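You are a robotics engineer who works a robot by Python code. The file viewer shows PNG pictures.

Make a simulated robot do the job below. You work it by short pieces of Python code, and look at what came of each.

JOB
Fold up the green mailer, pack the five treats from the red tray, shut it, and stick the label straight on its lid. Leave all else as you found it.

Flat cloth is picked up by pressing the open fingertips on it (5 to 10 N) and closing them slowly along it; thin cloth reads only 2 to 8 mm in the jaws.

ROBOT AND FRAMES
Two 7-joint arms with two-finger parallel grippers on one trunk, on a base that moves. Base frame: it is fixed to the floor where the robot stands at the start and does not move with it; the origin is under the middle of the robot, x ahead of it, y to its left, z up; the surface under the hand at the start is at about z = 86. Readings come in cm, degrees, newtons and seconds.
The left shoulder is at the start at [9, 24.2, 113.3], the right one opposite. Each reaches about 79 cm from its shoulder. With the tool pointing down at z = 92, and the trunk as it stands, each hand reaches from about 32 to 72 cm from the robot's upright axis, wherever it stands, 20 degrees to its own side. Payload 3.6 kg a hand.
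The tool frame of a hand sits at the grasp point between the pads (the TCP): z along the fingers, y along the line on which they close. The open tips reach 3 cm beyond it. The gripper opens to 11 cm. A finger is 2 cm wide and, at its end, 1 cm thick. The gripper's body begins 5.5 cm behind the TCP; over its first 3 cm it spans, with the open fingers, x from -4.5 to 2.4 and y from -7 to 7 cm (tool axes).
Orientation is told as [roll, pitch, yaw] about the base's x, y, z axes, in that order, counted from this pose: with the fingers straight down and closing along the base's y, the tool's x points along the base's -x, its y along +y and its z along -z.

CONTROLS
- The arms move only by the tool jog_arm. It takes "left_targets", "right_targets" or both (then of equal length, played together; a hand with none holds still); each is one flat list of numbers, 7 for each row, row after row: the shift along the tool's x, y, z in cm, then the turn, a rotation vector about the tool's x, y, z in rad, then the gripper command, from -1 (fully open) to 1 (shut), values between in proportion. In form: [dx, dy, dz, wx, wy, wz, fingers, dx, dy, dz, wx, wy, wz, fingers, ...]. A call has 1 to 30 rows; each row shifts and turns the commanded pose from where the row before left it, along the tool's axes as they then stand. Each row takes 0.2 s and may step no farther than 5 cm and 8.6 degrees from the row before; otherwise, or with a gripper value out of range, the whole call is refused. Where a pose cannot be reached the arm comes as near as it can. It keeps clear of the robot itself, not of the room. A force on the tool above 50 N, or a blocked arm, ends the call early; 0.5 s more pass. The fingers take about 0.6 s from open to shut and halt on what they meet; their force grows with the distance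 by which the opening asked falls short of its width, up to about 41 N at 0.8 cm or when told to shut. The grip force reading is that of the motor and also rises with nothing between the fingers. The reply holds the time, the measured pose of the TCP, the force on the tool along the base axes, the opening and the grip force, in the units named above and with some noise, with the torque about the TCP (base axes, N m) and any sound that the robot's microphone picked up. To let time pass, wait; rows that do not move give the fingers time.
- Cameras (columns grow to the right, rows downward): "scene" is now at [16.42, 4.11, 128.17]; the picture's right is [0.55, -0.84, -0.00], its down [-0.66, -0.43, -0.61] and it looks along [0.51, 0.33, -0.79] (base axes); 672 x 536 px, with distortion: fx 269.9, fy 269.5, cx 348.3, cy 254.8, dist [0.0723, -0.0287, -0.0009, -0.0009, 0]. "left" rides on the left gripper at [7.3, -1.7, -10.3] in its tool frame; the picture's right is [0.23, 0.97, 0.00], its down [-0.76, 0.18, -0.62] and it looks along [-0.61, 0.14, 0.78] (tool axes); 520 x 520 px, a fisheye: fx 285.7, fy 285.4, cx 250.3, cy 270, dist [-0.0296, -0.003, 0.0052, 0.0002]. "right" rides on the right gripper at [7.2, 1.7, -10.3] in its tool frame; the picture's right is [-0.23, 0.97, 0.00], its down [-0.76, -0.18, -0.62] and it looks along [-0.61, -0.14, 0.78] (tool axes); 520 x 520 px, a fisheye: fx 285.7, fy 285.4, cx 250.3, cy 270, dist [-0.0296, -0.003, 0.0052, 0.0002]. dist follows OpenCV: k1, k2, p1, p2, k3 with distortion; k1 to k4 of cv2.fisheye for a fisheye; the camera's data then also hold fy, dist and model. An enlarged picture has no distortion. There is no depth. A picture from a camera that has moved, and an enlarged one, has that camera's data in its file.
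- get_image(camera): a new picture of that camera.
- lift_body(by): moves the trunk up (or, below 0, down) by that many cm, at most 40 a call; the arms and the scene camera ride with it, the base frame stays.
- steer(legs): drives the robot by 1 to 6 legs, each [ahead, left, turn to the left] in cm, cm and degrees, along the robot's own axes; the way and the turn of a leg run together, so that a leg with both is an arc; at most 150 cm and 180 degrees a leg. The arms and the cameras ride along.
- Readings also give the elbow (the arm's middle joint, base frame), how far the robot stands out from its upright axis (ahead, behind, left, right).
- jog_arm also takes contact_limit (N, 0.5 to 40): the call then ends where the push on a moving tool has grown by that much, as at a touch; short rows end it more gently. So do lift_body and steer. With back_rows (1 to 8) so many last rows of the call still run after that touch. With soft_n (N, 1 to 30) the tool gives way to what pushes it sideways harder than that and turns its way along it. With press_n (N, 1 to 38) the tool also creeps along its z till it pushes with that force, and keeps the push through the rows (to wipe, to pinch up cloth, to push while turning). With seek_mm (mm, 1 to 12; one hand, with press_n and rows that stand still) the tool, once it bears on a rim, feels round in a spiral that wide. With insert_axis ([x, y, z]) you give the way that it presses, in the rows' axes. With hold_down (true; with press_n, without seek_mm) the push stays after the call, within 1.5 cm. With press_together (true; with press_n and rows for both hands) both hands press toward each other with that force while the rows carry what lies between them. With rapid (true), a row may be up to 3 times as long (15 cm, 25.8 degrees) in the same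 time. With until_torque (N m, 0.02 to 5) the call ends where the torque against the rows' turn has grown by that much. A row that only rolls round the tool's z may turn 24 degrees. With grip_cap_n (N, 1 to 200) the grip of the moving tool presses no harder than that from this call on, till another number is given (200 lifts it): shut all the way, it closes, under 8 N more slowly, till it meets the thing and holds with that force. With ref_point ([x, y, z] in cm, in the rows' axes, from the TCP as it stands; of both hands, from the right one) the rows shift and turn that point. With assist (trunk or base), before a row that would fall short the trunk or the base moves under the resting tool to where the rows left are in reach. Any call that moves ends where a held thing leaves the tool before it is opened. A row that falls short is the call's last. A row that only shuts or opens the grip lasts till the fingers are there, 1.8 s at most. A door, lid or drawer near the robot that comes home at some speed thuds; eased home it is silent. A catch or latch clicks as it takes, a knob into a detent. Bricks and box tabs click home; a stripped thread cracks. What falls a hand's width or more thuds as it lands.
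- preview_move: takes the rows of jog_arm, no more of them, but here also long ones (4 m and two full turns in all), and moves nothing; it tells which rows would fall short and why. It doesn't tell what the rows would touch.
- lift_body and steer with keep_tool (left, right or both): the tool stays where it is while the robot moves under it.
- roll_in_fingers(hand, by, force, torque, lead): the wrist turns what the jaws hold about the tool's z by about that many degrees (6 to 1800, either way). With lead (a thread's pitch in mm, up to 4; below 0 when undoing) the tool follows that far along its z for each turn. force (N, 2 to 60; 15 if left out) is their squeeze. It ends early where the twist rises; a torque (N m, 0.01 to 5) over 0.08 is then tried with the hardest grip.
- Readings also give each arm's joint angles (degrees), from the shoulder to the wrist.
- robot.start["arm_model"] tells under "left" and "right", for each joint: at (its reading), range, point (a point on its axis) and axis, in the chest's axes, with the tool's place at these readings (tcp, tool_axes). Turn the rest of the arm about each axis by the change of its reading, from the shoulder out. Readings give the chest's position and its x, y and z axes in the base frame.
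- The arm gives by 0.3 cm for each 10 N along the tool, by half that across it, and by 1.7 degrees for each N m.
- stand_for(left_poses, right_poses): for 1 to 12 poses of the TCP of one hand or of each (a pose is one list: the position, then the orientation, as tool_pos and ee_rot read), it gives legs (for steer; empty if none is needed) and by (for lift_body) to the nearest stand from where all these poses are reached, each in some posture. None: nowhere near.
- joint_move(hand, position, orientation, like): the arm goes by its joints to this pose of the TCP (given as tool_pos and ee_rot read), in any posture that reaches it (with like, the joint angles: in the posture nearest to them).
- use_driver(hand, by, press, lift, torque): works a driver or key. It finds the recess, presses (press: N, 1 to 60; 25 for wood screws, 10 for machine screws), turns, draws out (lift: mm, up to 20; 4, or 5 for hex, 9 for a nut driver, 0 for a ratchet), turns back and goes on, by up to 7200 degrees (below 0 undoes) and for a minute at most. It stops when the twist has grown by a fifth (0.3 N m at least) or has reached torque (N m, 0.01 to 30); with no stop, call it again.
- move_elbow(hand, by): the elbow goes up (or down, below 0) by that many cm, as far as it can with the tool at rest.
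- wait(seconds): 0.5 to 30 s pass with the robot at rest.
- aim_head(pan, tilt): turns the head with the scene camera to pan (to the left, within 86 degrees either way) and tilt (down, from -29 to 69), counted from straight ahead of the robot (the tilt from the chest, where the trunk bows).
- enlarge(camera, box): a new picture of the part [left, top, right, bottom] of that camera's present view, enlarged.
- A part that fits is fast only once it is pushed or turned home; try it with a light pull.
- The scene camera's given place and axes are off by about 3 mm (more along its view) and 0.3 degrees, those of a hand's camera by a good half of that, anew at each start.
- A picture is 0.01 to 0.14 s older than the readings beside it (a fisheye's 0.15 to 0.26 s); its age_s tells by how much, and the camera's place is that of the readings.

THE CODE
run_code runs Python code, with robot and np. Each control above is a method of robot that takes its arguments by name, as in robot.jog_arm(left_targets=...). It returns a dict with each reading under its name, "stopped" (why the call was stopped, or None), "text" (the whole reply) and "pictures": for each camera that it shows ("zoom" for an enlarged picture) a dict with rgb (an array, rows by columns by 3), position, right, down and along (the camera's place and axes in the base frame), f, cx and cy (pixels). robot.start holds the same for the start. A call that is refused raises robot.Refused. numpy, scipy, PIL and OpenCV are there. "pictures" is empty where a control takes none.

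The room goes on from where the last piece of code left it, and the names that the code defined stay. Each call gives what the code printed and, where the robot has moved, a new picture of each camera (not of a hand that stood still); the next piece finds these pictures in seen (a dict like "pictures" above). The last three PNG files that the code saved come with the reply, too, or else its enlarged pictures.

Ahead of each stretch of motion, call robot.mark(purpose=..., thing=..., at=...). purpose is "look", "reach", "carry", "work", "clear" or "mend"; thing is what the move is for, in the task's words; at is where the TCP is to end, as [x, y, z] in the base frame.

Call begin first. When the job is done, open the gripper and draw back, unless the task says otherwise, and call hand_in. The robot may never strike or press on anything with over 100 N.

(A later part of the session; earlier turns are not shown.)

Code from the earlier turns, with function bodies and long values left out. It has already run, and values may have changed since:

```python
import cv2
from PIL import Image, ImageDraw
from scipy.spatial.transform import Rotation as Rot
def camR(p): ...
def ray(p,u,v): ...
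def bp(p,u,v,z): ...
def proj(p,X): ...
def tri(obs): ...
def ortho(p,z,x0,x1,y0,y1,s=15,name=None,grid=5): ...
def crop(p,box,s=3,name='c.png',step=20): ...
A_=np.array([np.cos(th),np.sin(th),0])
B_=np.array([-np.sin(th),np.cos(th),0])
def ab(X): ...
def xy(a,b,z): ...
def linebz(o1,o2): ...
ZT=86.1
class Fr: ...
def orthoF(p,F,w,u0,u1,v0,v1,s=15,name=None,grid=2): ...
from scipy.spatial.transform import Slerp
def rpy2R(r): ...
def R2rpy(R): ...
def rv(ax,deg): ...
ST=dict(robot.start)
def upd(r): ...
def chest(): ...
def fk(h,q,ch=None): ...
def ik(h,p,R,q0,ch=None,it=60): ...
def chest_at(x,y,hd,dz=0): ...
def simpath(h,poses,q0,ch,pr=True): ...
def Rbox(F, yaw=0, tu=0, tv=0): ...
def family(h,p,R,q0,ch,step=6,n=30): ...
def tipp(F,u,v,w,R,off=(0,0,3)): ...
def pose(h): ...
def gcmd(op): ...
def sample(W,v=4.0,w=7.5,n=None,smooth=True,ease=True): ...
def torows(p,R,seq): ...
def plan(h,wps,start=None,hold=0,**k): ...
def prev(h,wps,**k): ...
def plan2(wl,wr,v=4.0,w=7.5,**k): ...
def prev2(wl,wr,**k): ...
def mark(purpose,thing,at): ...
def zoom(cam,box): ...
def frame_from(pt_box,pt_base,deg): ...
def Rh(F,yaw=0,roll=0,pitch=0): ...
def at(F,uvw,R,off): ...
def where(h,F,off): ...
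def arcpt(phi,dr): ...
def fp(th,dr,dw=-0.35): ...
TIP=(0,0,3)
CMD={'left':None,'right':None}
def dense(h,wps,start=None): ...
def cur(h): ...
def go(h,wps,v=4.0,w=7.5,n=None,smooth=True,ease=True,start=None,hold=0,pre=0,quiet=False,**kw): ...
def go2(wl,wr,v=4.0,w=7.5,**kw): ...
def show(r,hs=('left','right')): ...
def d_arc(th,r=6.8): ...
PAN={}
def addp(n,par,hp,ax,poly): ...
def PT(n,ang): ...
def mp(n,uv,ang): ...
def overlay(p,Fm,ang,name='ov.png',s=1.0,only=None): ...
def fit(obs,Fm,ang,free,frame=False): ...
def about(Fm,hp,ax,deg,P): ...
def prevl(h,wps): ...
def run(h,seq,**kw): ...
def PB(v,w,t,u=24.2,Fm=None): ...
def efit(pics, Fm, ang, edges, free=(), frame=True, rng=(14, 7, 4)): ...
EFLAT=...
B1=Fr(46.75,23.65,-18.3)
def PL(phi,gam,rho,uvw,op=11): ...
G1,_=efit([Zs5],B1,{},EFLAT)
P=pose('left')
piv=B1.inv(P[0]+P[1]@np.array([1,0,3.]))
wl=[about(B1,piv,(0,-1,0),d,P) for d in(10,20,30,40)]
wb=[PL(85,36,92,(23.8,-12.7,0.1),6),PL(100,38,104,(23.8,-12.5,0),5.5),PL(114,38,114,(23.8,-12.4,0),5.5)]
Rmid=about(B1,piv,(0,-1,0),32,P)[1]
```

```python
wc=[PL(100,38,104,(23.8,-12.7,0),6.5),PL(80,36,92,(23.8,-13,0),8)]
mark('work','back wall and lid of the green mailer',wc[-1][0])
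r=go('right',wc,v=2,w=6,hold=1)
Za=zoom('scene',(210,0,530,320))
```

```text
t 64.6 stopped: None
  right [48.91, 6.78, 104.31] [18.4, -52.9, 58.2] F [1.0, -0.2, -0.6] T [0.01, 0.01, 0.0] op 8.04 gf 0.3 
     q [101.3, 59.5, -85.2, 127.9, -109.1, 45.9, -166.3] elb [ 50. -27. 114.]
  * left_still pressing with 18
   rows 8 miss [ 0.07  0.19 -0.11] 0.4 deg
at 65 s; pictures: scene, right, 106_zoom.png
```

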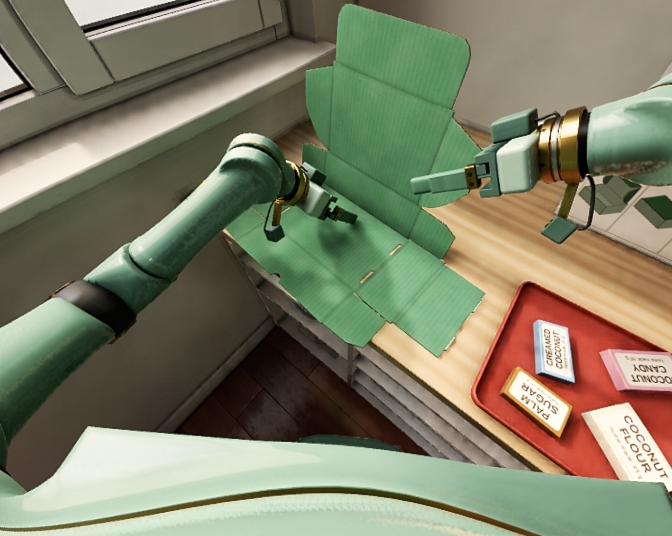

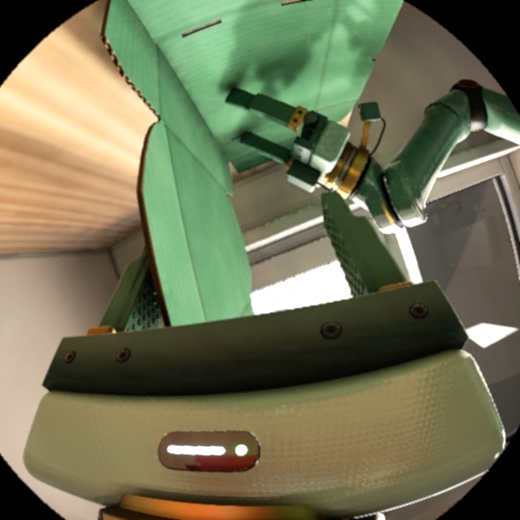

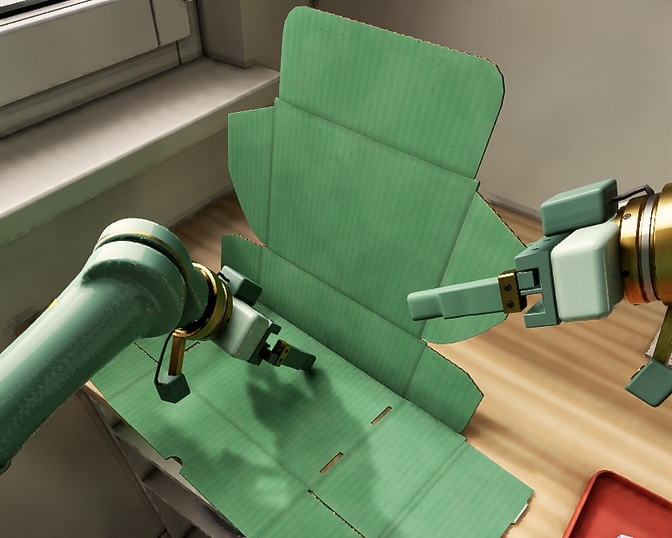

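```python
ELID=[('tuck',(31.3,-10.7),(36,-10.7)),('tuck',(38.1,-8.6),(38.1,8.6)),('tuck',(31.3,10.7),(36,10.7)),('flapL',(22.3,18),(27.9,18)),('flapL',(27.9,18),(30.3,11.2)),('flapR',(27.9,-18),(30.3,-11.2)),('bearR',(8.6,-19.4),(13.85,-19.4)),('bearR',(13.85,-19.4),(15.1,-16.9)),('bearR',(15.1,-16.9),(15.45,-12))]
obs=[(Za,'back',(15.7,-11.95),(427,346)),(Za,'lid',(31,-11.2),(479,180)),(Za,'lid',(31,11.2),(276,98)),(Za,'bearR',(13.85,-19.4),(483,396)),(Za,'flapL',(27.9,18),(228,114)),(Za,'tuck',(37.5,-10.1),(502,70))]
G,a=fit(obs,G1,{'back':80},['back','lid'])
G,a=efit([Za],G1,a,ELID,free=['back','lid','tuck','flapL','flapR'],frame=False)
overlay(Za,G,a,'o1.png')
Zb=zoom('right',(90,200,230,340))
Image.fromarray(Zb['rgb']).save('o2.png')
c=where('right',B1,(0,-4,3)); print(c,np.degrees(np.arctan2(c[2]-0.2,c[0]-7.9)))
```

```text
fit {'back': np.float64(80.9), 'lid': np.float64(-1.1)} [47.01 23.71 86.1 ] -18.31 res [0.4  0.07 0.18 0.04 0.14 0.21]
efit {'back': 80.9, 'lid': -1.5, 'tuck': 7.6, 'flapL': 0.2, 'flapR': 13.1} [47.01 23.71] -18.31 n 69 med px 0.42
[ 10.88 -12.82  15.73] 79.1287626394556
at 65 s; pictures: o1.png, o2.png
```

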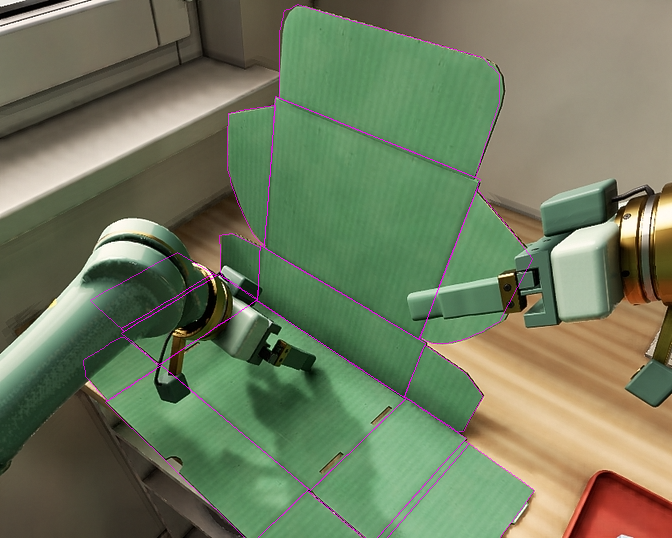

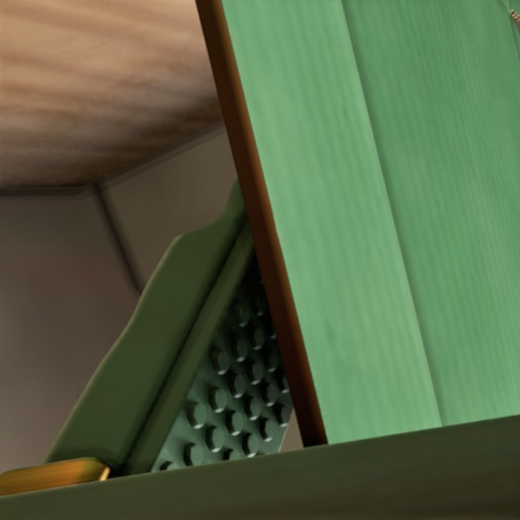

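```python
wc=[PL(69,32,88,(23.8,-13,0),8)]
mark('work','back wall and lid of the green mailer',wc[-1][0])
r=go('right',wc,v=1.5,w=6,hold=1)
Za=zoom('scene',(210,0,530,320))
for b0 in(70,80): G,a=efit([Za],G1,dict(back=b0,lid=-1.5,tuck=7,flapR=13),ELID,free=['back','lid','tuck','flapL','flapR'],frame=False,rng=(25,12,5))
```

```text
t 65.9 stopped: None
  right [51.9, 6.01, 103.95] [34.0, -52.3, 41.8] F [0.5, 0.3, -0.7] T [0.0, 0.03, -0.01] op 8.04 gf 1.2 
     q [96.1, 61.4, -82.9, 122.0, -98.2, 39.5, -170.0] elb [ 50. -28. 112.]
  * left_still pressing with 18
   rows 6 miss [ 0.03  0.3  -0.01] 0.1 deg
efit {'back': 70.5, 'lid': -0.9, 'tuck': -6.0, 'flapL': -2.0, 'flapR': 10.4} [47.01 23.71] -18.31 n 70 med px 0.48
efit {'back': 70.5, 'lid': -0.8, 'tuck': -6.2, 'flapL': -2.0, 'flapR': 9.4} [47.01 23.71] -18.31 n 70 med px 0.48
at 66 s; pictures: scene, right, 110_zoom.png
```

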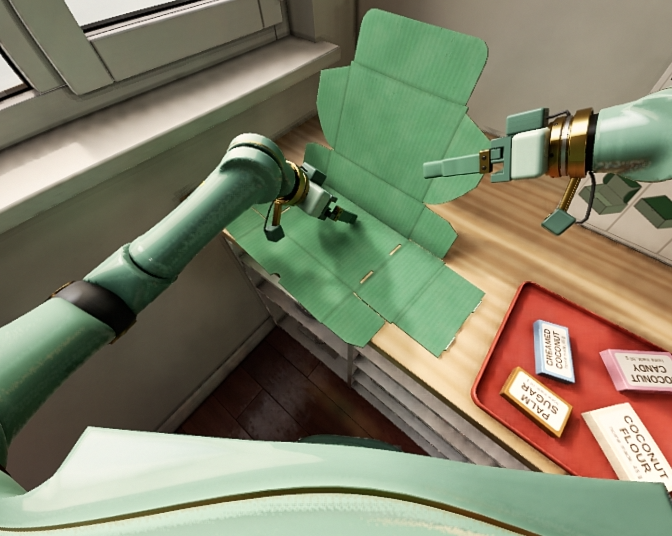

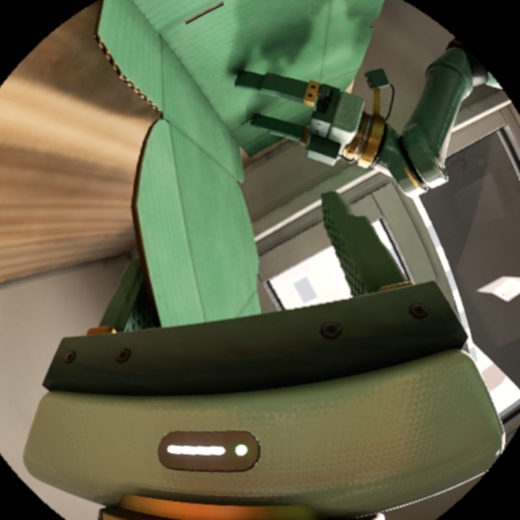

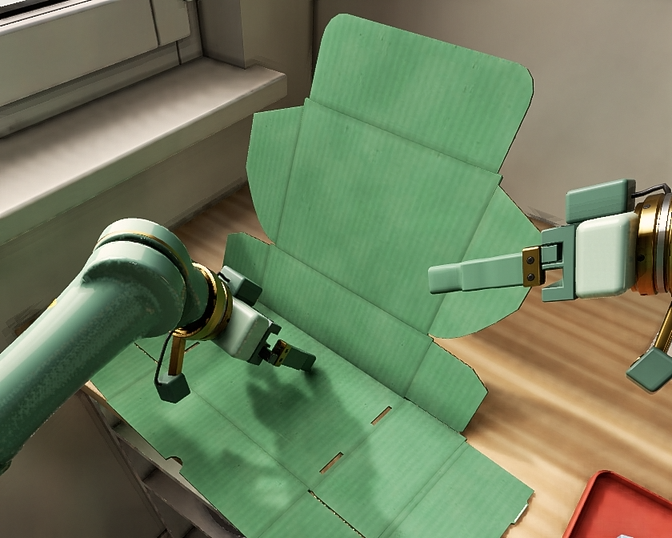

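```python
for i in range(2):
    r=upd(robot.wait(seconds=4)); print(r['right_force'],r.get('right_mean force'),r['right_wrist_torque'],np.array(r.get('right_mean force',r['right_force']))@B1.R)
print(r['text'])
```

```text
[-0.2, -0.5, -0.9] [0.42, -0.11, -0.05] [-0.02, -0.06, -0.01] [ 0.43  0.03 -0.05]
[1.1, -0.3, -1.0] [0.27, -0.1, -0.03] [-0.01, 0.0, 0.02] [ 0.29 -0.01 -0.03]
clock: 73.9
left_tool_pos: [50.35, 27.63, 89.19]
left_ee_rot: [0.2, -41.1, -19.2]
left_force: [1.5, 3.0, 19.4]
left_mean force: [2.05, 2.67, 18.4]
left_still pressing with: 18
left_wrist_torque: [-0.36, -0.13, -0.05]
left_opening: 10.82
left_grip_force: 0.0
left_joint angles: [51.3, 26.3, -42.3, 107.7, 67.8, -90.9, 38.9]
left_elbow: [14.84, 43.93, 92.42]
right_tool_pos: [51.9, 6.01, 103.95]
right_ee_rot: [33.7, -52.2, 42.0]
right_force: [1.1, -0.3, -1.0]
right_mean force: [0.27, -0.1, -0.03]
right_wrist_torque: [-0.01, 0.0, 0.02]
right_opening: 8.04
right_grip_force: 0.4
right_joint angles: [96.1, 61.4, -82.9, 122.1, -98.3, 39.5, -169.9]
right_elbow: [42.5, -38.11, 111.75]
trunk travel left (down, up): [-25.0, 51.3]
robot x, y, heading: [-0.0, -0.19, 19.9]
stands out: [63.0, 30.1, 43.6, 56.8]
chest position: [6.66, 2.27, 113.49]
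chest axes: [[0.9204, 0.3377, -0.1971], [-0.3444, 0.9388, 0.0001], [0.1851, 0.0678, 0.9804]]
head pan, tilt: [4.9, 54.9]
at 74 s; pictures: scene
```

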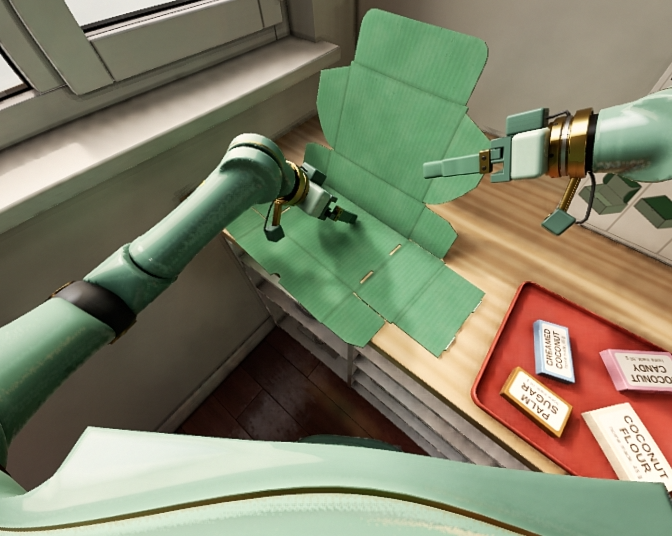

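```python
def boxpts(lo,hi,s=1.0):
    g=[np.linspace(a,b,max(2,int(np.ceil((b-a)/s))+1)) for a,b in zip(lo,hi)]
    X=np.stack(np.meshgrid(*g,indexing='ij'),-1).reshape(-1,3); m=((np.abs(X-lo)<1e-6)|(np.abs(X-hi)<1e-6)).any(1); return X[m]
def handboxes(h,op):
    o=op/2; sy=1 if h=='right' else -1; al=np.array([-0.61,-0.14*sy,0.78]); c=np.array([7.3,1.7*sy,-10.3])-1.3*al
    B={'fA':((-1,o,0.2),(1,o+1.0,3)),'fB':((-1,-o-1.0,0.2),(1,-o,3)),'sA':((-1.05,o,-6),(1.05,o+1.6,0.2)),'sB':((-1.05,-o-1.6,-6),(1.05,-o,0.2)),
       'body':((-2.4,-7,-11.6),(2.4,7,-5.5)),'motor':((-4.5,-2.6,-11.2),(-2.4,2.6,-6.0)),'neck':((-3.6,-3.6,-16),(3.6,3.6,-11.6)),'cam':(tuple(c-2.0),tuple(c+2.0)),'brk':((3.6,0.7*sy-0.9,-15),(7,0.7*sy+0.9,-12.5))}
    return {k:(np.array(a,float),np.array(b,float)) for k,(a,b) in B.items()}
def sdbox(X,lo,hi):
    d=np.maximum(lo-X,X-hi); return np.linalg.norm(np.maximum(d,0),axis=1)+np.minimum(d.max(1),0)
def hand_sd(h,P,op,X):
    L=(X-P[0])@P[1]; out={k:sdbox(L,*b) for k,b in handboxes(h,op).items()}
    out['wrist']=np.linalg.norm(L-np.array([0,0,-19.5]),axis=1)-5.2
    return out
def handpts(h,P,op,s=1.0):
    X=np.vstack([boxpts(*b,s) for b in handboxes(h,op).values()])
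    sp=np.random.RandomState(0).randn(150,3); sp=sp/np.linalg.norm(sp,axis=1)[:,None]*5.2+[0,0,-19.5]
    return P[0]+np.vstack([X,sp])@P[1].T
from matplotlib.path import Path as MPath
def polypts(poly,s=0.5):
    lo=poly.min(0);hi=poly.max(0); G=np.stack(np.meshgrid(np.arange(lo[0],hi[0],s),np.arange(lo[1],hi[1],s)),-1).reshape(-1,2)
    G=G[MPath(poly).contains_points(G)]; E=np.vstack([np.linspace(a,b,max(2,int(np.linalg.norm(b-a)/0.4))) for a,b in zip(poly,np.roll(poly,-1,0))]); return np.vstack([G,E])
PP={n:polypts(P['poly']) for n,P in PAN.items()}
def clear(h,P,op,Fm,ang,other=None,thr=1.0,skip=()):
    out=[]
    for n in PAN:
        if n in skip: continue
        d=hand_sd(h,P,op,Fm(mp(n,PP[n],ang)))
        for k,v in d.items():
            if v.min()<thr: out.append('%s/%s %.1f'%(k,n,v.min()))
    X=handpts(h,P,op); Xa=np.c_[X@A_,X@B_,X[:,2]]
    for nm,lo,hi in[('table',(26.2,-45,80),(91,66,ZT)),('sill',(-15,58.3,97.5),(76,75,102.6)),('tray',(27,-32,80),(52.5,1.0,ZT+2.2))]:
        d=sdbox(Xa,np.array(lo),np.array(hi)).min()
        if d<thr: out.append('%s %.1f'%(nm,d))
    if other:
        d=hand_sd(h,P,op,handpts(*other))
        for k,v in d.items():
            if v.min()<thr+0.5: out.append('%s/OTHER %.1f'%(k,v.min()))
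    return out
def drawhand(p,hs,name):
    I=Image.fromarray(p['rgb']); d=ImageDraw.Draw(I,'RGBA')
    for h,P,op in hs:
        for lo,hi in handboxes(h,op).values():
            C=np.array([[x,y,z] for x in(lo[0],hi[0]) for y in(lo[1],hi[1]) for z in(lo[2],hi[2])]); U=proj(p,P[0]+C@P[1].T)
            for i in range(8):
                for b in(1,2,4):
                    if not i&b: d.line([tuple(U[i]),tuple(U[i|b])],fill=(255,0,255,200))
        c=P[0]+P[1]@np.array([0,0,-19.5]); u=proj(p,c)[0]; rr=5.2*p['f']/((c-p['position'])@p['along']); d.ellipse([u[0]-rr,u[1]-rr,u[0]+rr,u[1]+rr],outline=(255,0,255,200))
    I.save(name)
drawhand(zoom('scene',(400,50,672,270)),[('right',pose('right'),8)],'o1.png')
drawhand(zoom('scene',(190,100,390,260)),[('left',pose('left'),10.8)],'o2.png')
```

```text
Traceback (most recent call last):
  File "code48", line 20, in <module>
    from matplotlib.path import Path as MPath
ModuleNotFoundError: No module named 'matplotlib'
at 74 s; pictures: none, as the robot has not moved
```

```python
def polypts(poly,s=0.5):
    lo=poly.min(0);hi=poly.max(0); G=np.stack(np.meshgrid(np.arange(lo[0],hi[0],s),np.arange(lo[1],hi[1],s)),-1).reshape(-1,2)
    c=poly.astype(np.float32).reshape(-1,1,2); G=G[[cv2.pointPolygonTest(c,(float(x),float(y)),False)>0 for x,y in G]]
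    E=np.vstack([np.linspace(a,b,max(2,int(np.linalg.norm(b-a)/0.4))) for a,b in zip(poly,np.roll(poly,-1,0))]); return np.vstack([G,E])
PP={n:polypts(P['poly']) for n,P in PAN.items()}
def clear(h,P,op,Fm,ang,other=None,thr=1.0,skip=()):
    out=[]
    for n in PAN:
        if n in skip: continue
        d=hand_sd(h,P,op,Fm(mp(n,PP[n],ang)))
        for k,v in d.items():
            if v.min()<thr: out.append('%s/%s %.1f'%(k,n,v.min()))
    X=handpts(h,P,op); Xa=np.c_[X@A_,X@B_,X[:,2]]
    for nm,lo,hi in[('table',(26.2,-45,80),(91,66,ZT)),('sill',(-15,58.3,97.5),(76,75,102.6)),('tray',(27,-32,80),(52.5,1.0,ZT+2.2))]:
        d=sdbox(Xa,np.array(lo),np.array(hi)).min()
        if d<thr: out.append('%s %.1f'%(nm,d))
    if other:
        d=hand_sd(h,P,op,handpts(*other))
        for k,v in d.items():
            if v.min()<thr+0.5: out.append('%s/OTHER %.1f'%(k,v.min()))
    return out
def drawhand(p,hs,name):
    I=Image.fromarray(p['rgb']); d=ImageDraw.Draw(I,'RGBA')
    for h,P,op in hs:
        for lo,hi in handboxes(h,op).values():
            C=np.array([[x,y,z] for x in(lo[0],hi[0]) for y in(lo[1],hi[1]) for z in(lo[2],hi[2])]); U=proj(p,P[0]+C@P[1].T)
            for i in range(8):
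                for b in(1,2,4):
                    if not i&b: d.line([tuple(U[i]),tuple(U[i|b])],fill=(255,0,255,200))
        c=P[0]+P[1]@np.array([0,0,-19.5]); u=proj(p,c)[0]; rr=5.2*p['f']/((c-p['position'])@p['along']); d.ellipse([u[0]-rr,u[1]-rr,u[0]+rr,u[1]+rr],outline=(255,0,255,200))
    I.save(name)
drawhand(zoom('scene',(400,50,672,270)),[('right',pose('right'),8)],'o1.png')
drawhand(zoom('scene',(190,100,390,260)),[('left',pose('left'),10.8)],'o2.png')
drawhand(zoom('right',(200,40,440,280)),[('left',pose('left'),10.8)],'o3.png')
```

```text
at 74 s; pictures: o1.png, o2.png, o3.png
```

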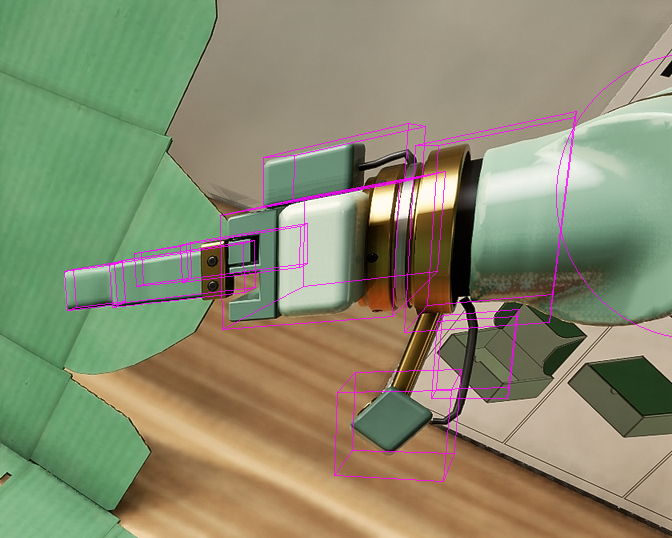

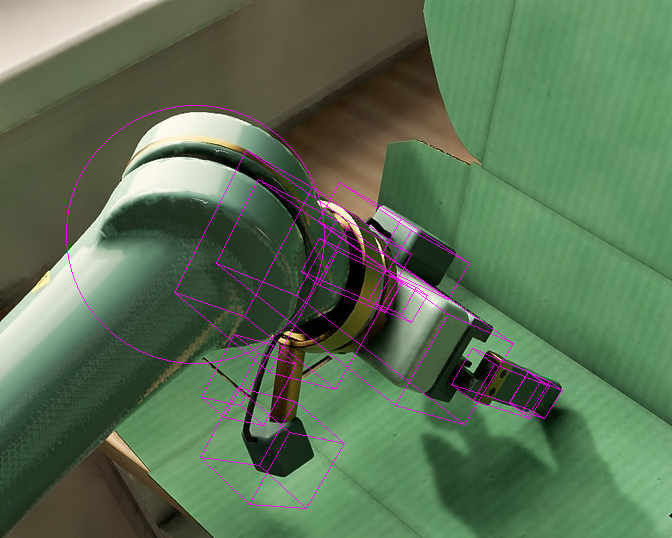

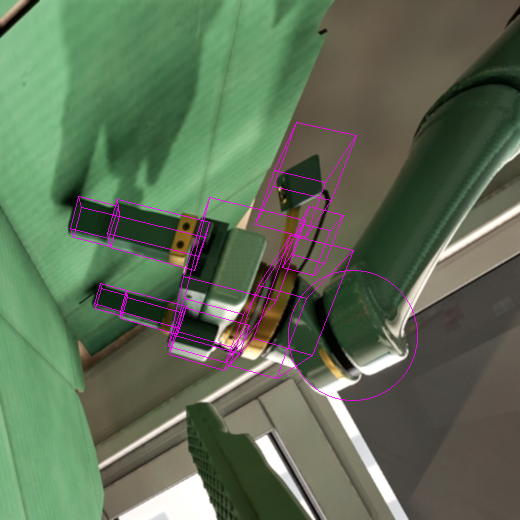

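```python
_hb=handboxes
def handboxes(h,op):
    B=_hb(h,op); sy=1 if h=='right' else -1; c=np.array([7.9,1.85*sy,-11.1]); B['cam']=(c-1.7,c+1.7); B['brk']=(np.array([3.6,0.9*sy-1.1,-15]),np.array([8.3,0.9*sy+1.1,-12.5])); return B
def slerp(Ra,Rb,s): return Slerp([0,1],Rot.from_matrix([Ra,Rb]))(s).as_matrix()
def lidpt(phi,uvw): return B1(mp('lid',[uvw],{'back':phi})[0])
def PC(phi,R,uvw=(23.3,-12.3,-1.15)): return (lidpt(phi,uvw)-R@np.array([0,0,2.2]),R,0)
Rend=Rh(B1,40,22)
R95=PL(95,38,112,(0,0,0))[1]
push=[(45,PL(45,20,92,(0,0,0))[1]),(70,PL(70,32,100,(0,0,0))[1]),(95,R95),(110,slerp(R95,Rend,0.3)),(125,slerp(R95,Rend,0.6)),(137,slerp(R95,Rend,0.85)),(148,Rend)]
wp=[PC(ph,R) for ph,R in push]
for lean in(45,52,58):
    Rl=Rh(B1,0,0,-lean); Pl=(at(B1,(-6.0,6.5,0.2),Rl,(1,0,3)),Rl)
    print(lean,clear('left',Pl,8,B1,{'back':146,'lid':3},skip=('base',)))
    simpath('left',[Pl],ST['left_joint angles'],chest())
Rl=Rh(B1,0,0,-52); Pl=(at(B1,(-6.0,6.5,0.2),Rl,(1,0,3)),Rl)
for (ph,R),w in zip(push,wp): print(ph,clear('right',w[:2],0,B1,{'back':ph,'flapR':6},other=('left',Pl,8),thr=0.6))
a0=PL(50,22,82,(23.8,-13.2,0),8); a1=(a0[0]-a0[1][:,2]*7.0,a0[1],8); w0=PC(43,push[0][1]); a2=(w0[0]-w0[1][:,2]*7.0,w0[1],0)
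appr=[a0,a1,a2,w0]
for w in appr: print(clear('right',w[:2],w[2],B1,{'back':52,'flapR':6},thr=0.6))
prevl('right',appr+wp); simpath('right',[w[:2] for w in appr+wp],ST['right_joint angles'],chest());
```

```text
45 ['motor/lid -0.9', 'body/tuck 0.7', 'motor/tuck -1.0', 'neck/tuck -1.2', 'wrist/tuck -1.7', 'fA/outL 0.7', 'table 0.2']
left err 0.0 max 0.0 [ 37.  43. -34. 126.  68. -82.  37.] elbow [-6. 49. 93.] wrist [ 20.  42. 103.]
52 ['motor/lid 0.6', 'motor/tuck 0.4', 'neck/tuck 0.7', 'wrist/tuck 0.3', 'fA/outL 0.7', 'table 0.2']
left err 0.0 max 0.0 [ 30.  45. -31. 127.  61. -71.  32.] elbow [-9. 48. 92.] wrist [ 18.  42. 101.]
58 ['fA/outL 0.7', 'table 0.2']
left err 0.0 max 0.0 [ 25.  45. -28. 128.  56. -60.  27.] elbow [-11.  47.  91.] wrist [17. 42. 99.]
45 ['fA/lid 0.3', 'fA/flapR 0.3', 'sA/flapR 0.1']
70 ['fA/lid 0.3', 'fA/flapR 0.2', 'sA/flapR 0.4']
95 ['fA/lid 0.3', 'fA/flapR 0.2']
110 ['fA/lid 0.5', 'fA/flapR 0.0']
125 ['fA/lid 0.5', 'fA/flapR 0.0', 'fB/flapR 0.4']
137 ['fA/lid 0.6', 'fA/flapR 0.2', 'fB/flapR 0.4']
148 ['fA/flapR 0.3', 'fB/flapR 0.4']
[]
[]
[]
[]
right hand would fall short: row 2, 3, 4, 5, 6, 7, 8 (row 2: joint 7 at its end (1 is at the shoulder); short by 4.8 cm and 0.0 degrees; another posture of the arm reaches the last pose; with assist the robot looks for a place from which the rows are in reach)
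right err 0.0 max 0.0 [  82.   63.  -75.  114.  -84.   30. -171.] elbow [ 49. -29. 108.] wrist [ 55.  -1. 109.]
right err 1.2 max 1.2 [  59.   71.  -43.  122.  -90.   42. -171.] elbow [ 45. -34. 106.] wrist [ 54.  -7. 112.]
right err 18.6 max 18.6 [  10.   65.   -0.  108.  -94.   40. -171.] elbow [ 38. -38. 100.] wrist [ 59. -18. 102.]
right err 10.8 max 16.3 [  40.   56.  -32.  104.  -97.   37. -171.] elbow [ 44. -31.  98.] wrist [ 59.  -7. 101.]
right err 13.6 max 13.6 [  50.   66.  -49.  104.  -81.   23. -171.] elbow [ 45. -33. 103.] wrist [ 60.  -9. 101.]
right err 5.2 max 14.3 [ 106.   61. -102.  116.  -89.   23. -171.] elbow [ 50. -28. 114.] wrist [ 54.   1. 110.]
right err 8.8 max 11.3 [ 152.   48. -146.  123.  -81.    8. -171.] elbow [ 46. -26. 129.] wrist [ 50.   0. 116.]
right err 0.0 max 2.2 [ 133.   45. -121.  121.  -78.   35. -169.] elbow [ 49. -21. 124.] wrist [ 47.   7. 117.]
right err 0.0 max 0.0 [ 139.   34. -124.  122.  -79.   38. -140.] elbow [ 48. -16. 128.] wrist [ 43.  10. 117.]
right err 0.0 max 0.0 [ 139.   26. -124.  120.  -74.   43. -126.] elbow [ 47. -12. 129.] wrist [ 41.  13. 117.]
right err 0.0 max 0.0 [ 137.   21. -125.  118.  -72.   44. -117.] elbow [ 47.  -9. 129.] wrist [ 39.  15. 115.]
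at 74 s; pictures: scene
```

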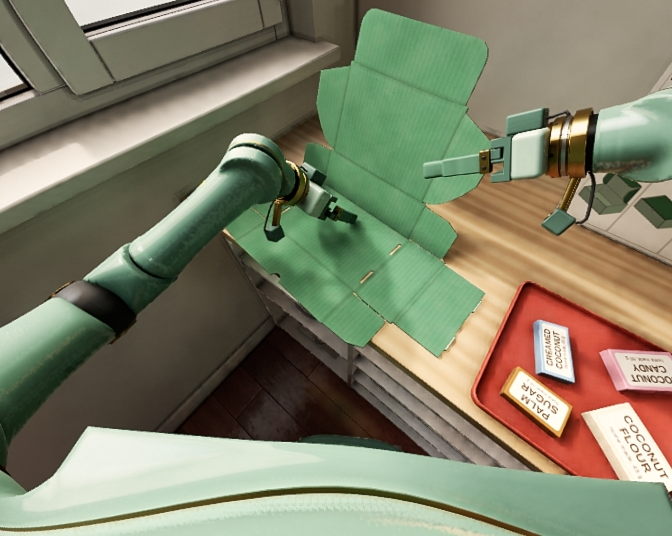

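```python
Ra=Rh(B1,26,60); Rend=Rh(B1,22,35)
push=[(45,Ra),(70,Ra),(90,slerp(Ra,Rend,0.15)),(110,slerp(Ra,Rend,0.45)),(130,slerp(Ra,Rend,0.75)),(149,Rend)]
wp=[PC(ph,R,(23.3,-12.4,-1.35)) for ph,R in push]
Rl=Rh(B1,0,0,-55); Pl=(at(B1,(-6.0,6.0,0.2),Rl,(1,0,3)),Rl)
for (ph,R),w in zip(push,wp): print(ph,clear('right',w[:2],0,B1,{'back':ph,'flapR':6},other=('left',Pl,8),thr=0.8))
a0=PL(55,26,80,(23.8,-13.6,0),8); Rm=slerp(a0[1],Ra,0.45); a1=(a0[0]-a0[1][:,2]*6.5+B1.R@np.array([0.8,0,-0.8]),Rm,8); w0=PC(43,Ra,(23.3,-12.4,-1.35)); a2=(w0[0]-w0[1][:,2]*6.5,w0[1],0)
appr=[a0,a1,a2,w0]
for w in appr: print(clear('right',w[:2],w[2],B1,{'back':52,'flapR':6},thr=0.8))
prevl('right',appr+wp); simpath('right',[w[:2] for w in appr+wp],ST['right_joint angles'],chest());
p,R=pose('left')
wl=[(p+[0,0,1.3],R,10.8),(Pl[0]+[0,0,1.3],Rl,8),(Pl[0]+[0,0,0.5],Rl,8)]
prevl('left',wl); print(clear('left',Pl,8,B1,{'back':147,'lid':3},skip=('base',),thr=1.5))
```

```text
45 ['fA/lid 0.6', 'fA/flapR 0.3', 'sA/flapR -0.2', 'body/flapR 0.3']
70 ['fA/lid 0.6', 'fA/flapR 0.2', 'fB/flapR 0.7', 'sA/flapR 0.5']
90 ['fA/lid 0.5', 'fA/flapR 0.3', 'fB/flapR 0.5']
110 ['fA/lid 0.5', 'fA/flapR 0.4', 'fB/flapR 0.4']
130 ['fA/lid 0.7', 'fA/flapR 0.5', 'fB/flapR 0.3']
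149 ['fA/flapR 0.6', 'fB/flapR 0.3']
['fB/flapR -0.5', 'sB/flapR -0.8']
[]
[]
['body/flapR 0.5']
every row is in reach
right err 0.0 max 0.0 [  91.   63.  -82.  118.  -95.   33. -163.] elbow [ 49. -29. 111.] wrist [ 53.  -1. 111.]
right err 0.0 max 0.0 [  93.   71.  -77.  115.  -73.   49. -169.] elbow [ 47. -33. 112.] wrist [ 56.  -6. 114.]
right err 0.3 max 0.3 [  66.   50.  -41.   85.  -90.   84. -171.] elbow [ 49. -25. 103.] wrist [ 67.  -3. 110.]
right err 0.0 max 0.0 [  65.   43.  -44.   83.  -93.   79. -168.] elbow [ 49. -21. 100.] wrist [ 66.   2. 106.]
right err 0.0 max 0.0 [  65.   43.  -44.   84.  -93.   79. -167.] elbow [ 49. -21. 101.] wrist [ 65.   2. 107.]
right err 0.0 max 0.0 [  65.   46.  -42.   99.  -96.   76. -152.] elbow [ 49. -22. 101.] wrist [ 60.   2. 111.]
right err 0.0 max 0.0 [  67.   47.  -45.  111. -103.   75. -137.] elbow [ 49. -23. 102.] wrist [ 55.   4. 113.]
right err 0.0 max 0.0 [  73.   44.  -51.  120. -114.   80. -121.] elbow [ 50. -21. 103.] wrist [ 48.   6. 115.]
right err 0.0 max 0.0 [  77.   40.  -58.  127. -125.   86. -109.] elbow [ 51. -18. 104.] wrist [ 43.   8. 115.]
right err 0.0 max 0.0 [  78.   34.  -66.  130. -135.   91. -101.] elbow [ 51. -15. 104.] wrist [ 38.  10. 113.]
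every row is in reach
['fA/front 1.1', 'fB/front 1.1', 'motor/lid 0.9', 'motor/tuck 0.6', 'neck/tuck 1.1', 'wrist/tuck 0.9', 'fA/outL 1.2', 'table 0.2']
at 74 s; pictures: scene
```

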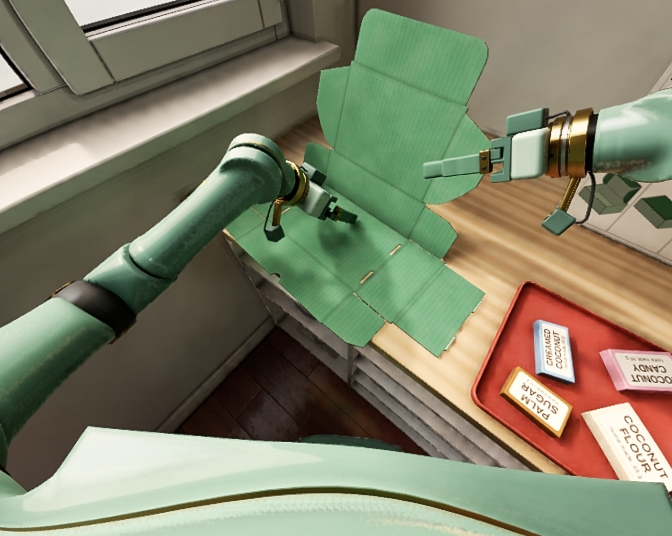

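```python
mark('reach','back wall and lid of the green mailer',a2[0])
r=go('right',[a0,a1,(a1[0]*0.5+a2[0]*0.5-Ra[:,2]*1.0,slerp(Rm,Ra,0.5),5),a2],v=3,w=7)
Za=zoom('scene',(230,0,550,320))
for b0 in(50,62): G,a=efit([Za],G1,dict(back=b0,lid=-1.5,tuck=0,flapR=8),ELID+[('flapR',(22.3,-18),(27.9,-18))],free=['back','lid','tuck','flapL','flapR'],frame=False,rng=(25,12,5))
overlay(Za,G,a,'o1.png')
```

```text
t 76.7 stopped: None
  right [63.25, -1.63, 100.2] [60.0, 0.2, 7.5] F [-0.4, 0.6, 0.5] T [0.0, -0.02, -0.01] op 0.01 gf 31.1 
     q [66.6, 49.5, -41.6, 82.9, -89.8, 85.4, -172.6] elb [ 49. -24. 103.]
  * left_still pressing with 18
   rows 12 miss [0.19 0.31 0.18] 0.3 deg
efit {'back': 48.5, 'lid': -16.4, 'tuck': -0.1, 'flapL': -3.1, 'flapR': 3.9} [47.01 23.71] -18.31 n 74 med px 0.45
efit {'back': 47.6, 'lid': -14.8, 'tuck': -1.5, 'flapL': -3.2, 'flapR': -26.4} [47.01 23.71] -18.31 n 75 med px 0.27
at 77 s; pictures: scene, right, o1.png
```

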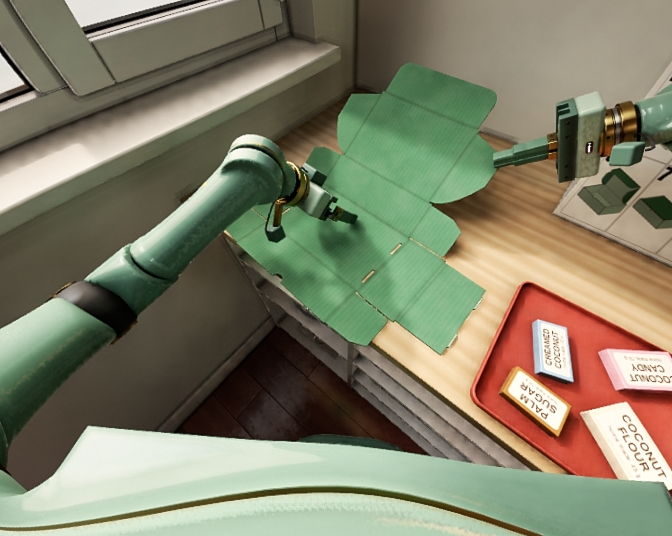

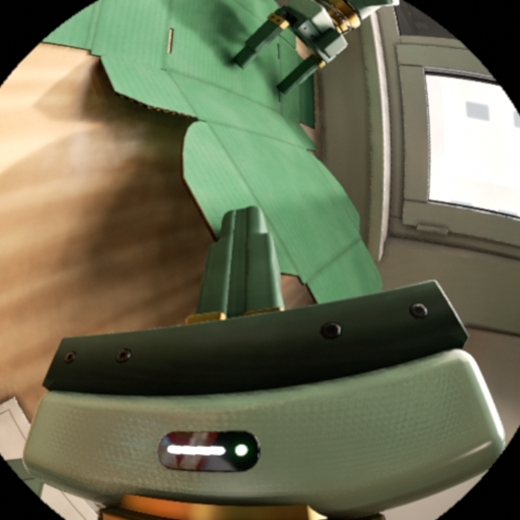

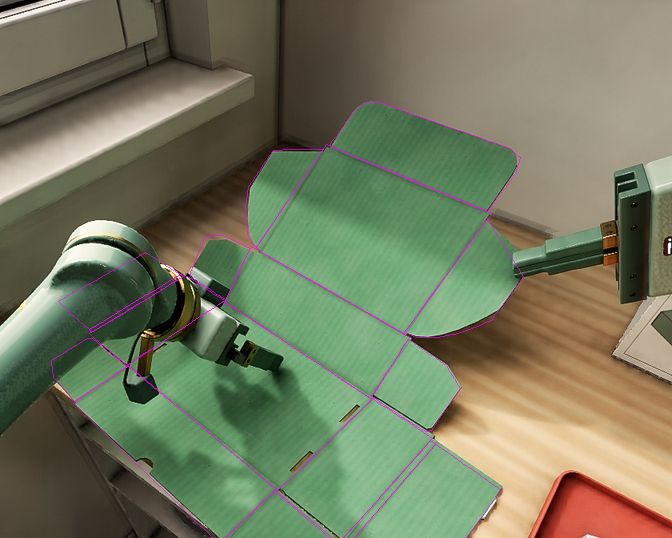

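```python
Zs5=zoom('scene',(210,120,510,380)); G1,_=efit([Zs5],G1,{},EFLAT)
G,a=efit([Za],G1,dict(back=48,lid=-15,flapR=0),ELID+[('flapR',(22.3,-18),(27.9,-18))],free=['back','lid','tuck','flapL','flapR'],frame=False,rng=(12,5))
print(clear('right',pose('right'),0,G1,a,thr=2),where('right',G1,TIP))
r=upd(robot.wait(seconds=1.5)); print(r['right_mean force'])
Image.fromarray(zoom('scene',(450,120,550,205))['rgb']).save('o1.png')
Image.fromarray(zoom('right',(170,160,310,300))['rgb']).save('o2.png')
```

```text
efit {} [47.14 23.6 ] -17.44 n 58 med px 0.46
efit {'back': 36.3, 'lid': -0.2, 'tuck': -3.3, 'flapL': 1.7, 'flapR': 3.0} [47.14 23.6 ] -17.44 n 75 med px 0.39
['fA/flapR 1.0', 'fB/flapR 0.2', 'sA/flapR 1.8', 'sB/flapR 1.4'] [ 21.83 -16.89  12.6 ]
[-0.15, -0.09, -0.1]
at 78 s; pictures: scene, o1.png, o2.png
```

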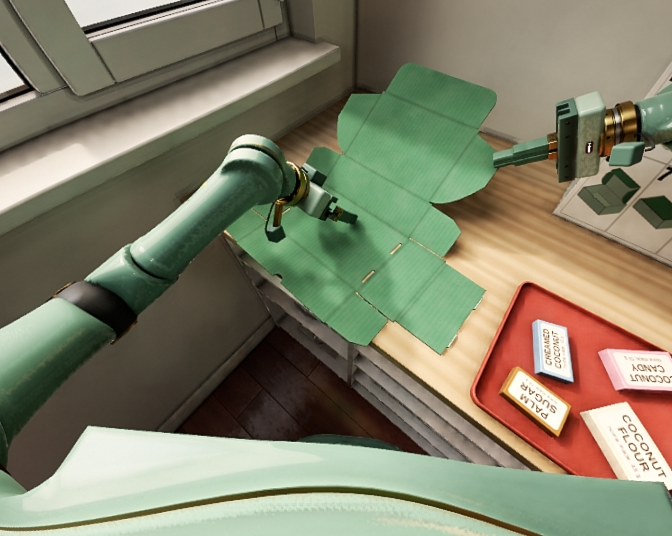

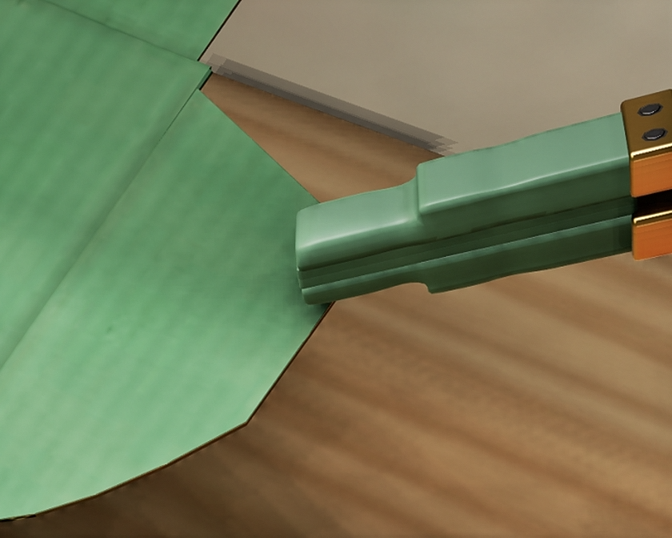

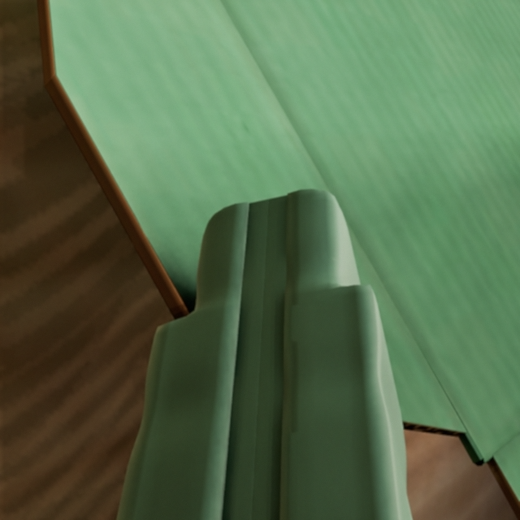

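```python
B1=Fr(46.88,23.55,-17.45)
def rz(R,d): return R@rv([0,0,1],d)
Ra=rz(Rh(B1,28,68),25); Rend=Rh(B1,22,35)
UV=(23.3,-12.4,-1.4)
push=[(30,Ra),(50,Ra),(70,slerp(Ra,Rend,0.1)),(90,slerp(Ra,Rend,0.25)),(110,slerp(Ra,Rend,0.5)),(130,slerp(Ra,Rend,0.78)),(149,Rend)]
wp=[PC(ph,R,UV) for ph,R in push]
Rl=Rh(B1,0,0,-55); Pl=(at(B1,(-6.0,6.0,0.2),Rl,(1,0,3)),Rl)
for (ph,R),w in zip(push,wp): print(ph,clear('right',w[:2],0,B1,{'back':ph,'flapR':4},other=('left',Pl,8),thr=0.6))
p,R=cur('right'); w0=PC(27,Ra,UV)
a1=(p-R[:,2]*3.6,slerp(R,Ra,0.3),0); a2=(w0[0]-Ra[:,2]*9.5,Ra,0)
for w in(a1,a2,(w0[0]-Ra[:,2]*5,Ra),w0): print(B1.inv(w[0]+3*w[1][:,2]),clear('right',w[:2],0,B1,{'back':37,'flapR':3},thr=1.5))
prevl('right',[a1,a2,w0]+wp)
p,R=pose('left')
wl=[(p+[-0.2,0,1.4],R,10.8),(Pl[0]+[0.5,0,1.5],Rl,8),(Pl[0]+[0,0,0.7],Rl,8)]
prev2(wl,[a1,a2],v=2.2,w=5);
```

```text
30 ['fA/lid 0.5', 'fA/flapR 0.2', 'sA/flapR -0.3', 'sB/flapR 0.6', 'body/flapR 0.3']
50 ['fA/lid 0.4', 'fA/flapR 0.3', 'sA/flapR 0.4']
70 ['fA/lid 0.5', 'fA/flapR 0.4', 'fB/flapR 0.5']
90 ['fA/lid 0.5', 'fA/flapR 0.4', 'fB/flapR 0.4']
110 ['fA/flapR 0.4', 'fB/flapR 0.3']
130 ['fA/flapR 0.5', 'fB/flapR 0.3']
149 ['fA/flapR 0.6', 'fB/flapR 0.3']
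[ 23.22 -19.91  14.32] []
[ 26.13 -19.52   9.02] []
[ 24.18 -15.84   7.34] []
[ 22.   -11.75   5.47] ['body/flapR 0.6']
every row is in reach
8 rows: every row is in reach
at 78 s; pictures: scene
```

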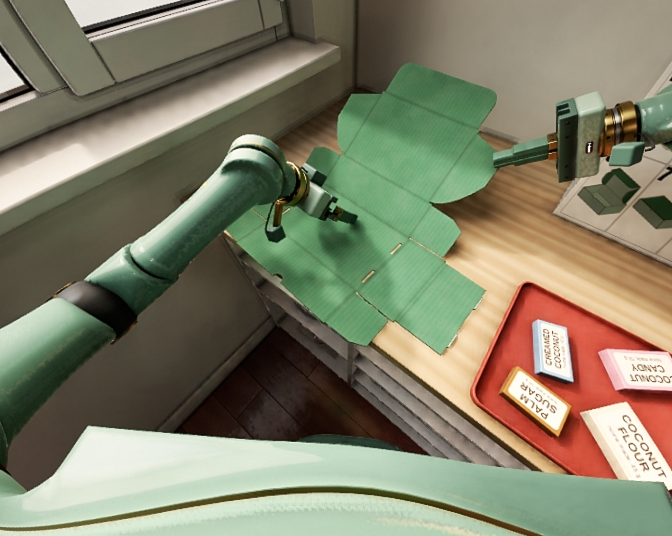

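```python
p,R=cur('right')
a1=(p-R[:,2]*4.4,slerp(R,Ra,0.3),0); a2=(w0[0]-Ra[:,2]*10.6,Ra,0)
mark('mend','back wall and lid of the green mailer',wp[1][0])
r=go('right',[a1,a2,(w0[0]-Ra[:,2]*6,Ra),(w0[0]-Ra[:,2]*0.8,Ra),PC(38,Ra,UV),PC(58,slerp(Ra,Rend,0.04),UV)],v=2.5,w=7)
Za=zoom('scene',(230,0,550,320))
```

```text
t 81.4 stopped: None
  right [60.06, 4.68, 99.35] [64.4, 22.0, 0.4] F [-0.7, 0.3, 0.5] T [-0.03, 0.02, 0.01] op 0.01 gf 31.4 
     q [59.9, 40.6, -35.1, 87.3, -93.5, 81.6, -144.4] elb [ 48. -20.  99.]
  * left_still pressing with 18
   rows 14 miss [-0.09  0.17 -0.03] 0.3 deg
at 81 s; pictures: scene, right, 135_zoom.png
```

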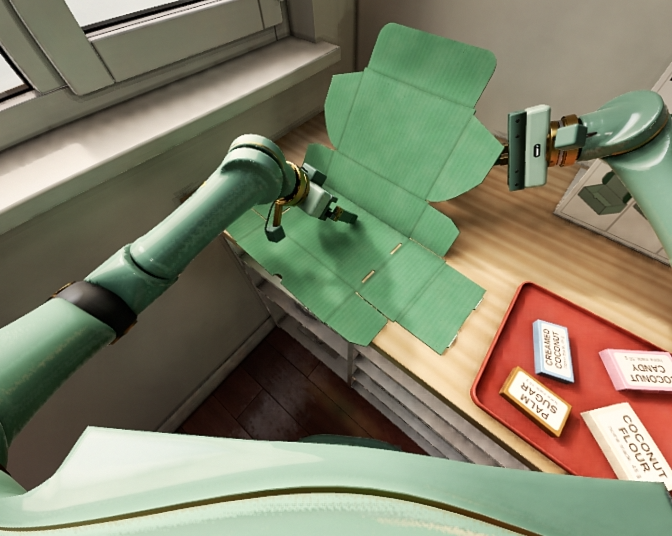

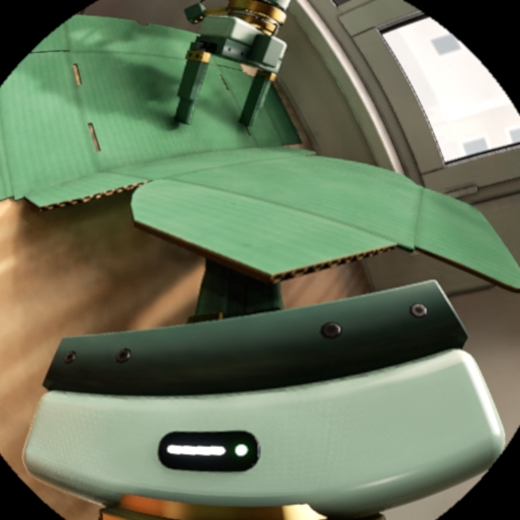

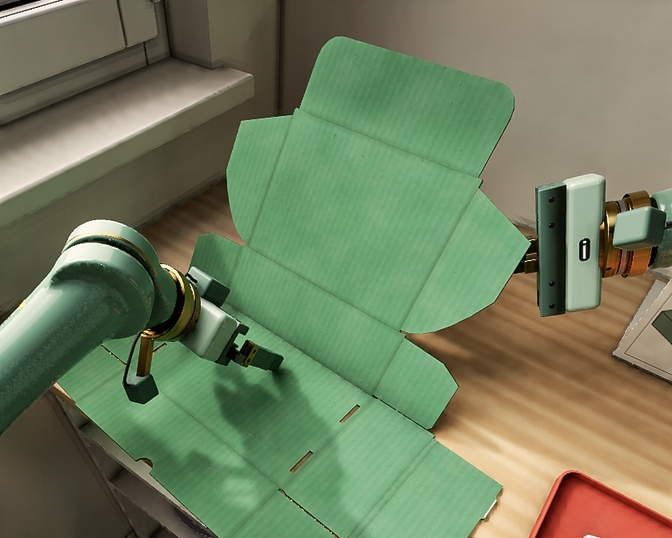

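```python
mark('reach','green mailer',Pl[0])
p,R=pose('left'); CMD['left']=None
r=go('left',[(p+[-0.2,0,1.7],R,10.8),(Pl[0]+[0.6,0,2.0],Rl,8),(Pl[0]+[0,0,1.1],Rl,8)],v=2.2,w=5,hold=1)
print(where('left',B1,(1,0,3)))
p,R=cur('left')
r=go('left',[(p-[0,0,0.6],R)],n=2,ease=False,hold=4,press_n=18,hold_down=True,insert_axis=list(R.T@np.array([0,0,-1.])))
print(where('left',B1,(1,0,3)))
Zs5=zoom('scene',(210,120,510,380)); G1,_=efit([Zs5],G1,{},EFLAT)
```

```text
t 83.4 stopped: None
  left [41.31, 31.67, 89.24] [0.5, -53.8, -18.3] F [-0.5, 0.2, -0.3] T [-0.01, 0.02, 0.01] op 8.01 gf 0.0 
     q [28.7, 44.2, -30.7, 129.1, 57.7, -69.4, 33.2] elb [-8. 48. 91.]
   rows 9 miss [ 0.15  0.03 -0.7 ] 1.3 deg
[-5.92  6.08  0.56]
t 84.8 stopped: None
  left [41.15, 31.77, 88.81] [0.1, -55.1, -17.8] F [0.2, 0.1, 17.9] T [-0.31, -0.26, 0.01] op 8.01 gf 0.0 
     q [27.2, 44.2, -30.3, 128.3, 56.3, -66.2, 31.4] elb [-9. 47. 91.]
  * left_mean force [-0.34, 0.31, 21.21]
  * left_still pressing with 18
  * right_mean force [0.3, 0.06, -0.11]
   rows 6 miss [-0.01  0.13 -0.53] 0.3 deg
[-6.04  6.12  0.17]
efit {} [46.9  23.72] -18.17 n 61 med px 0.46
at 85 s; pictures: scene, left, 139_zoom.png
```

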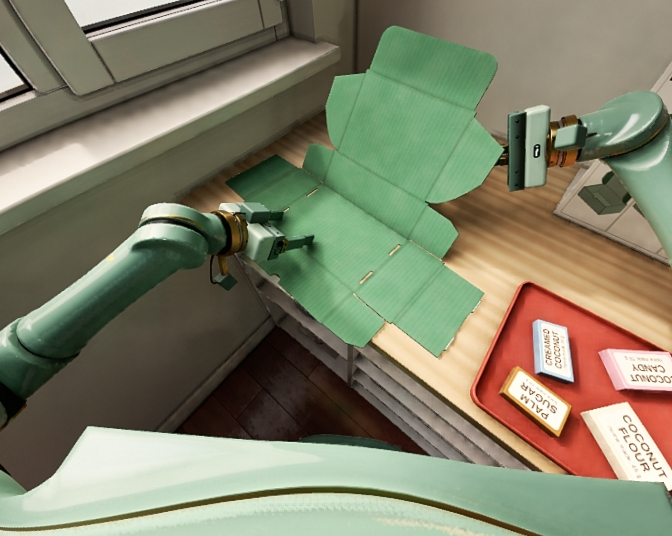

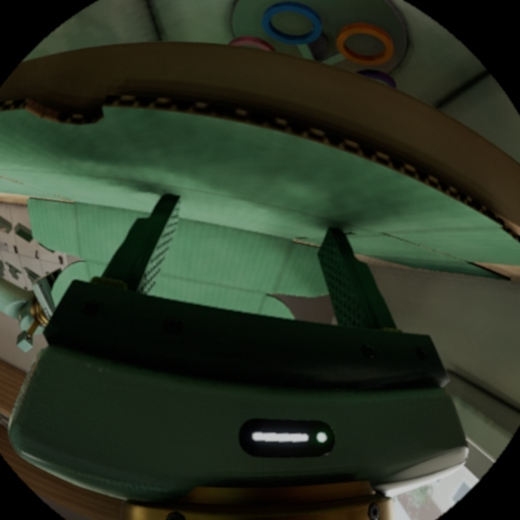

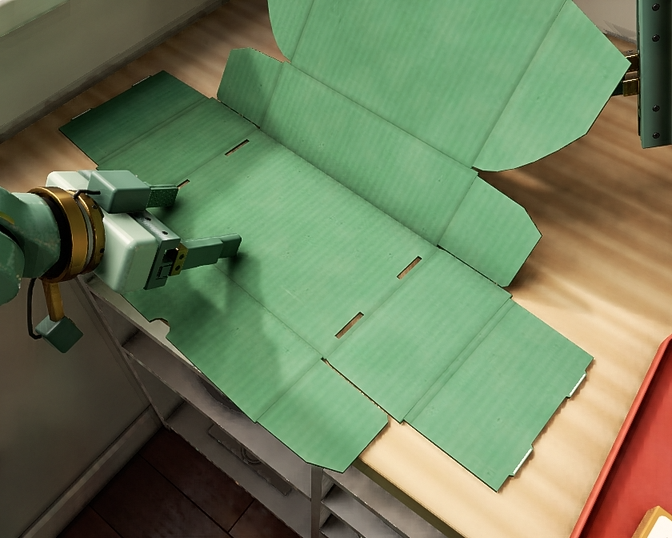

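```python
B1=Fr(46.65,23.67,-18.17)
push=[(70,slerp(Ra,Rend,0.1)),(90,slerp(Ra,Rend,0.25)),(110,slerp(Ra,Rend,0.5)),(130,slerp(Ra,Rend,0.78)),(149,Rend)]
wp=[PC(ph,R,UV) for ph,R in push]
mark('work','back wall and lid of the green mailer',wp[-1][0])
r=go('right',wp,v=2.2,w=6,hold=1)
for i in range(3):
    r=upd(robot.wait(seconds=2)); print(np.array(r['right_mean force'])@B1.R,r['left_mean force'])
Za=zoom('scene',(130,90,480,400))
```

```text
t 88.0 stopped: None
  right [38.8, 12.08, 97.48] [35.0, -0.4, 4.4] F [2.7, 0.6, 1.2] T [0.01, -0.08, -0.04] op 0.01 gf 31.2 
     q [76.4, 33.6, -64.0, 129.7, -136.4, 93.2, -103.5] elb [ 50. -14. 103.]
  * left_still pressing with 18
   rows 15 miss [0.17 0.05 0.07] 0.4 deg
[2.8  0.35 1.51] [-0.11, 0.06, 17.72]
[1.08 1.53 2.28] [0.15, -0.17, 17.75]
[0.65 1.44 2.45] [0.09, -0.07, 17.75]
at 94 s; pictures: scene, right, 145_zoom.png
```

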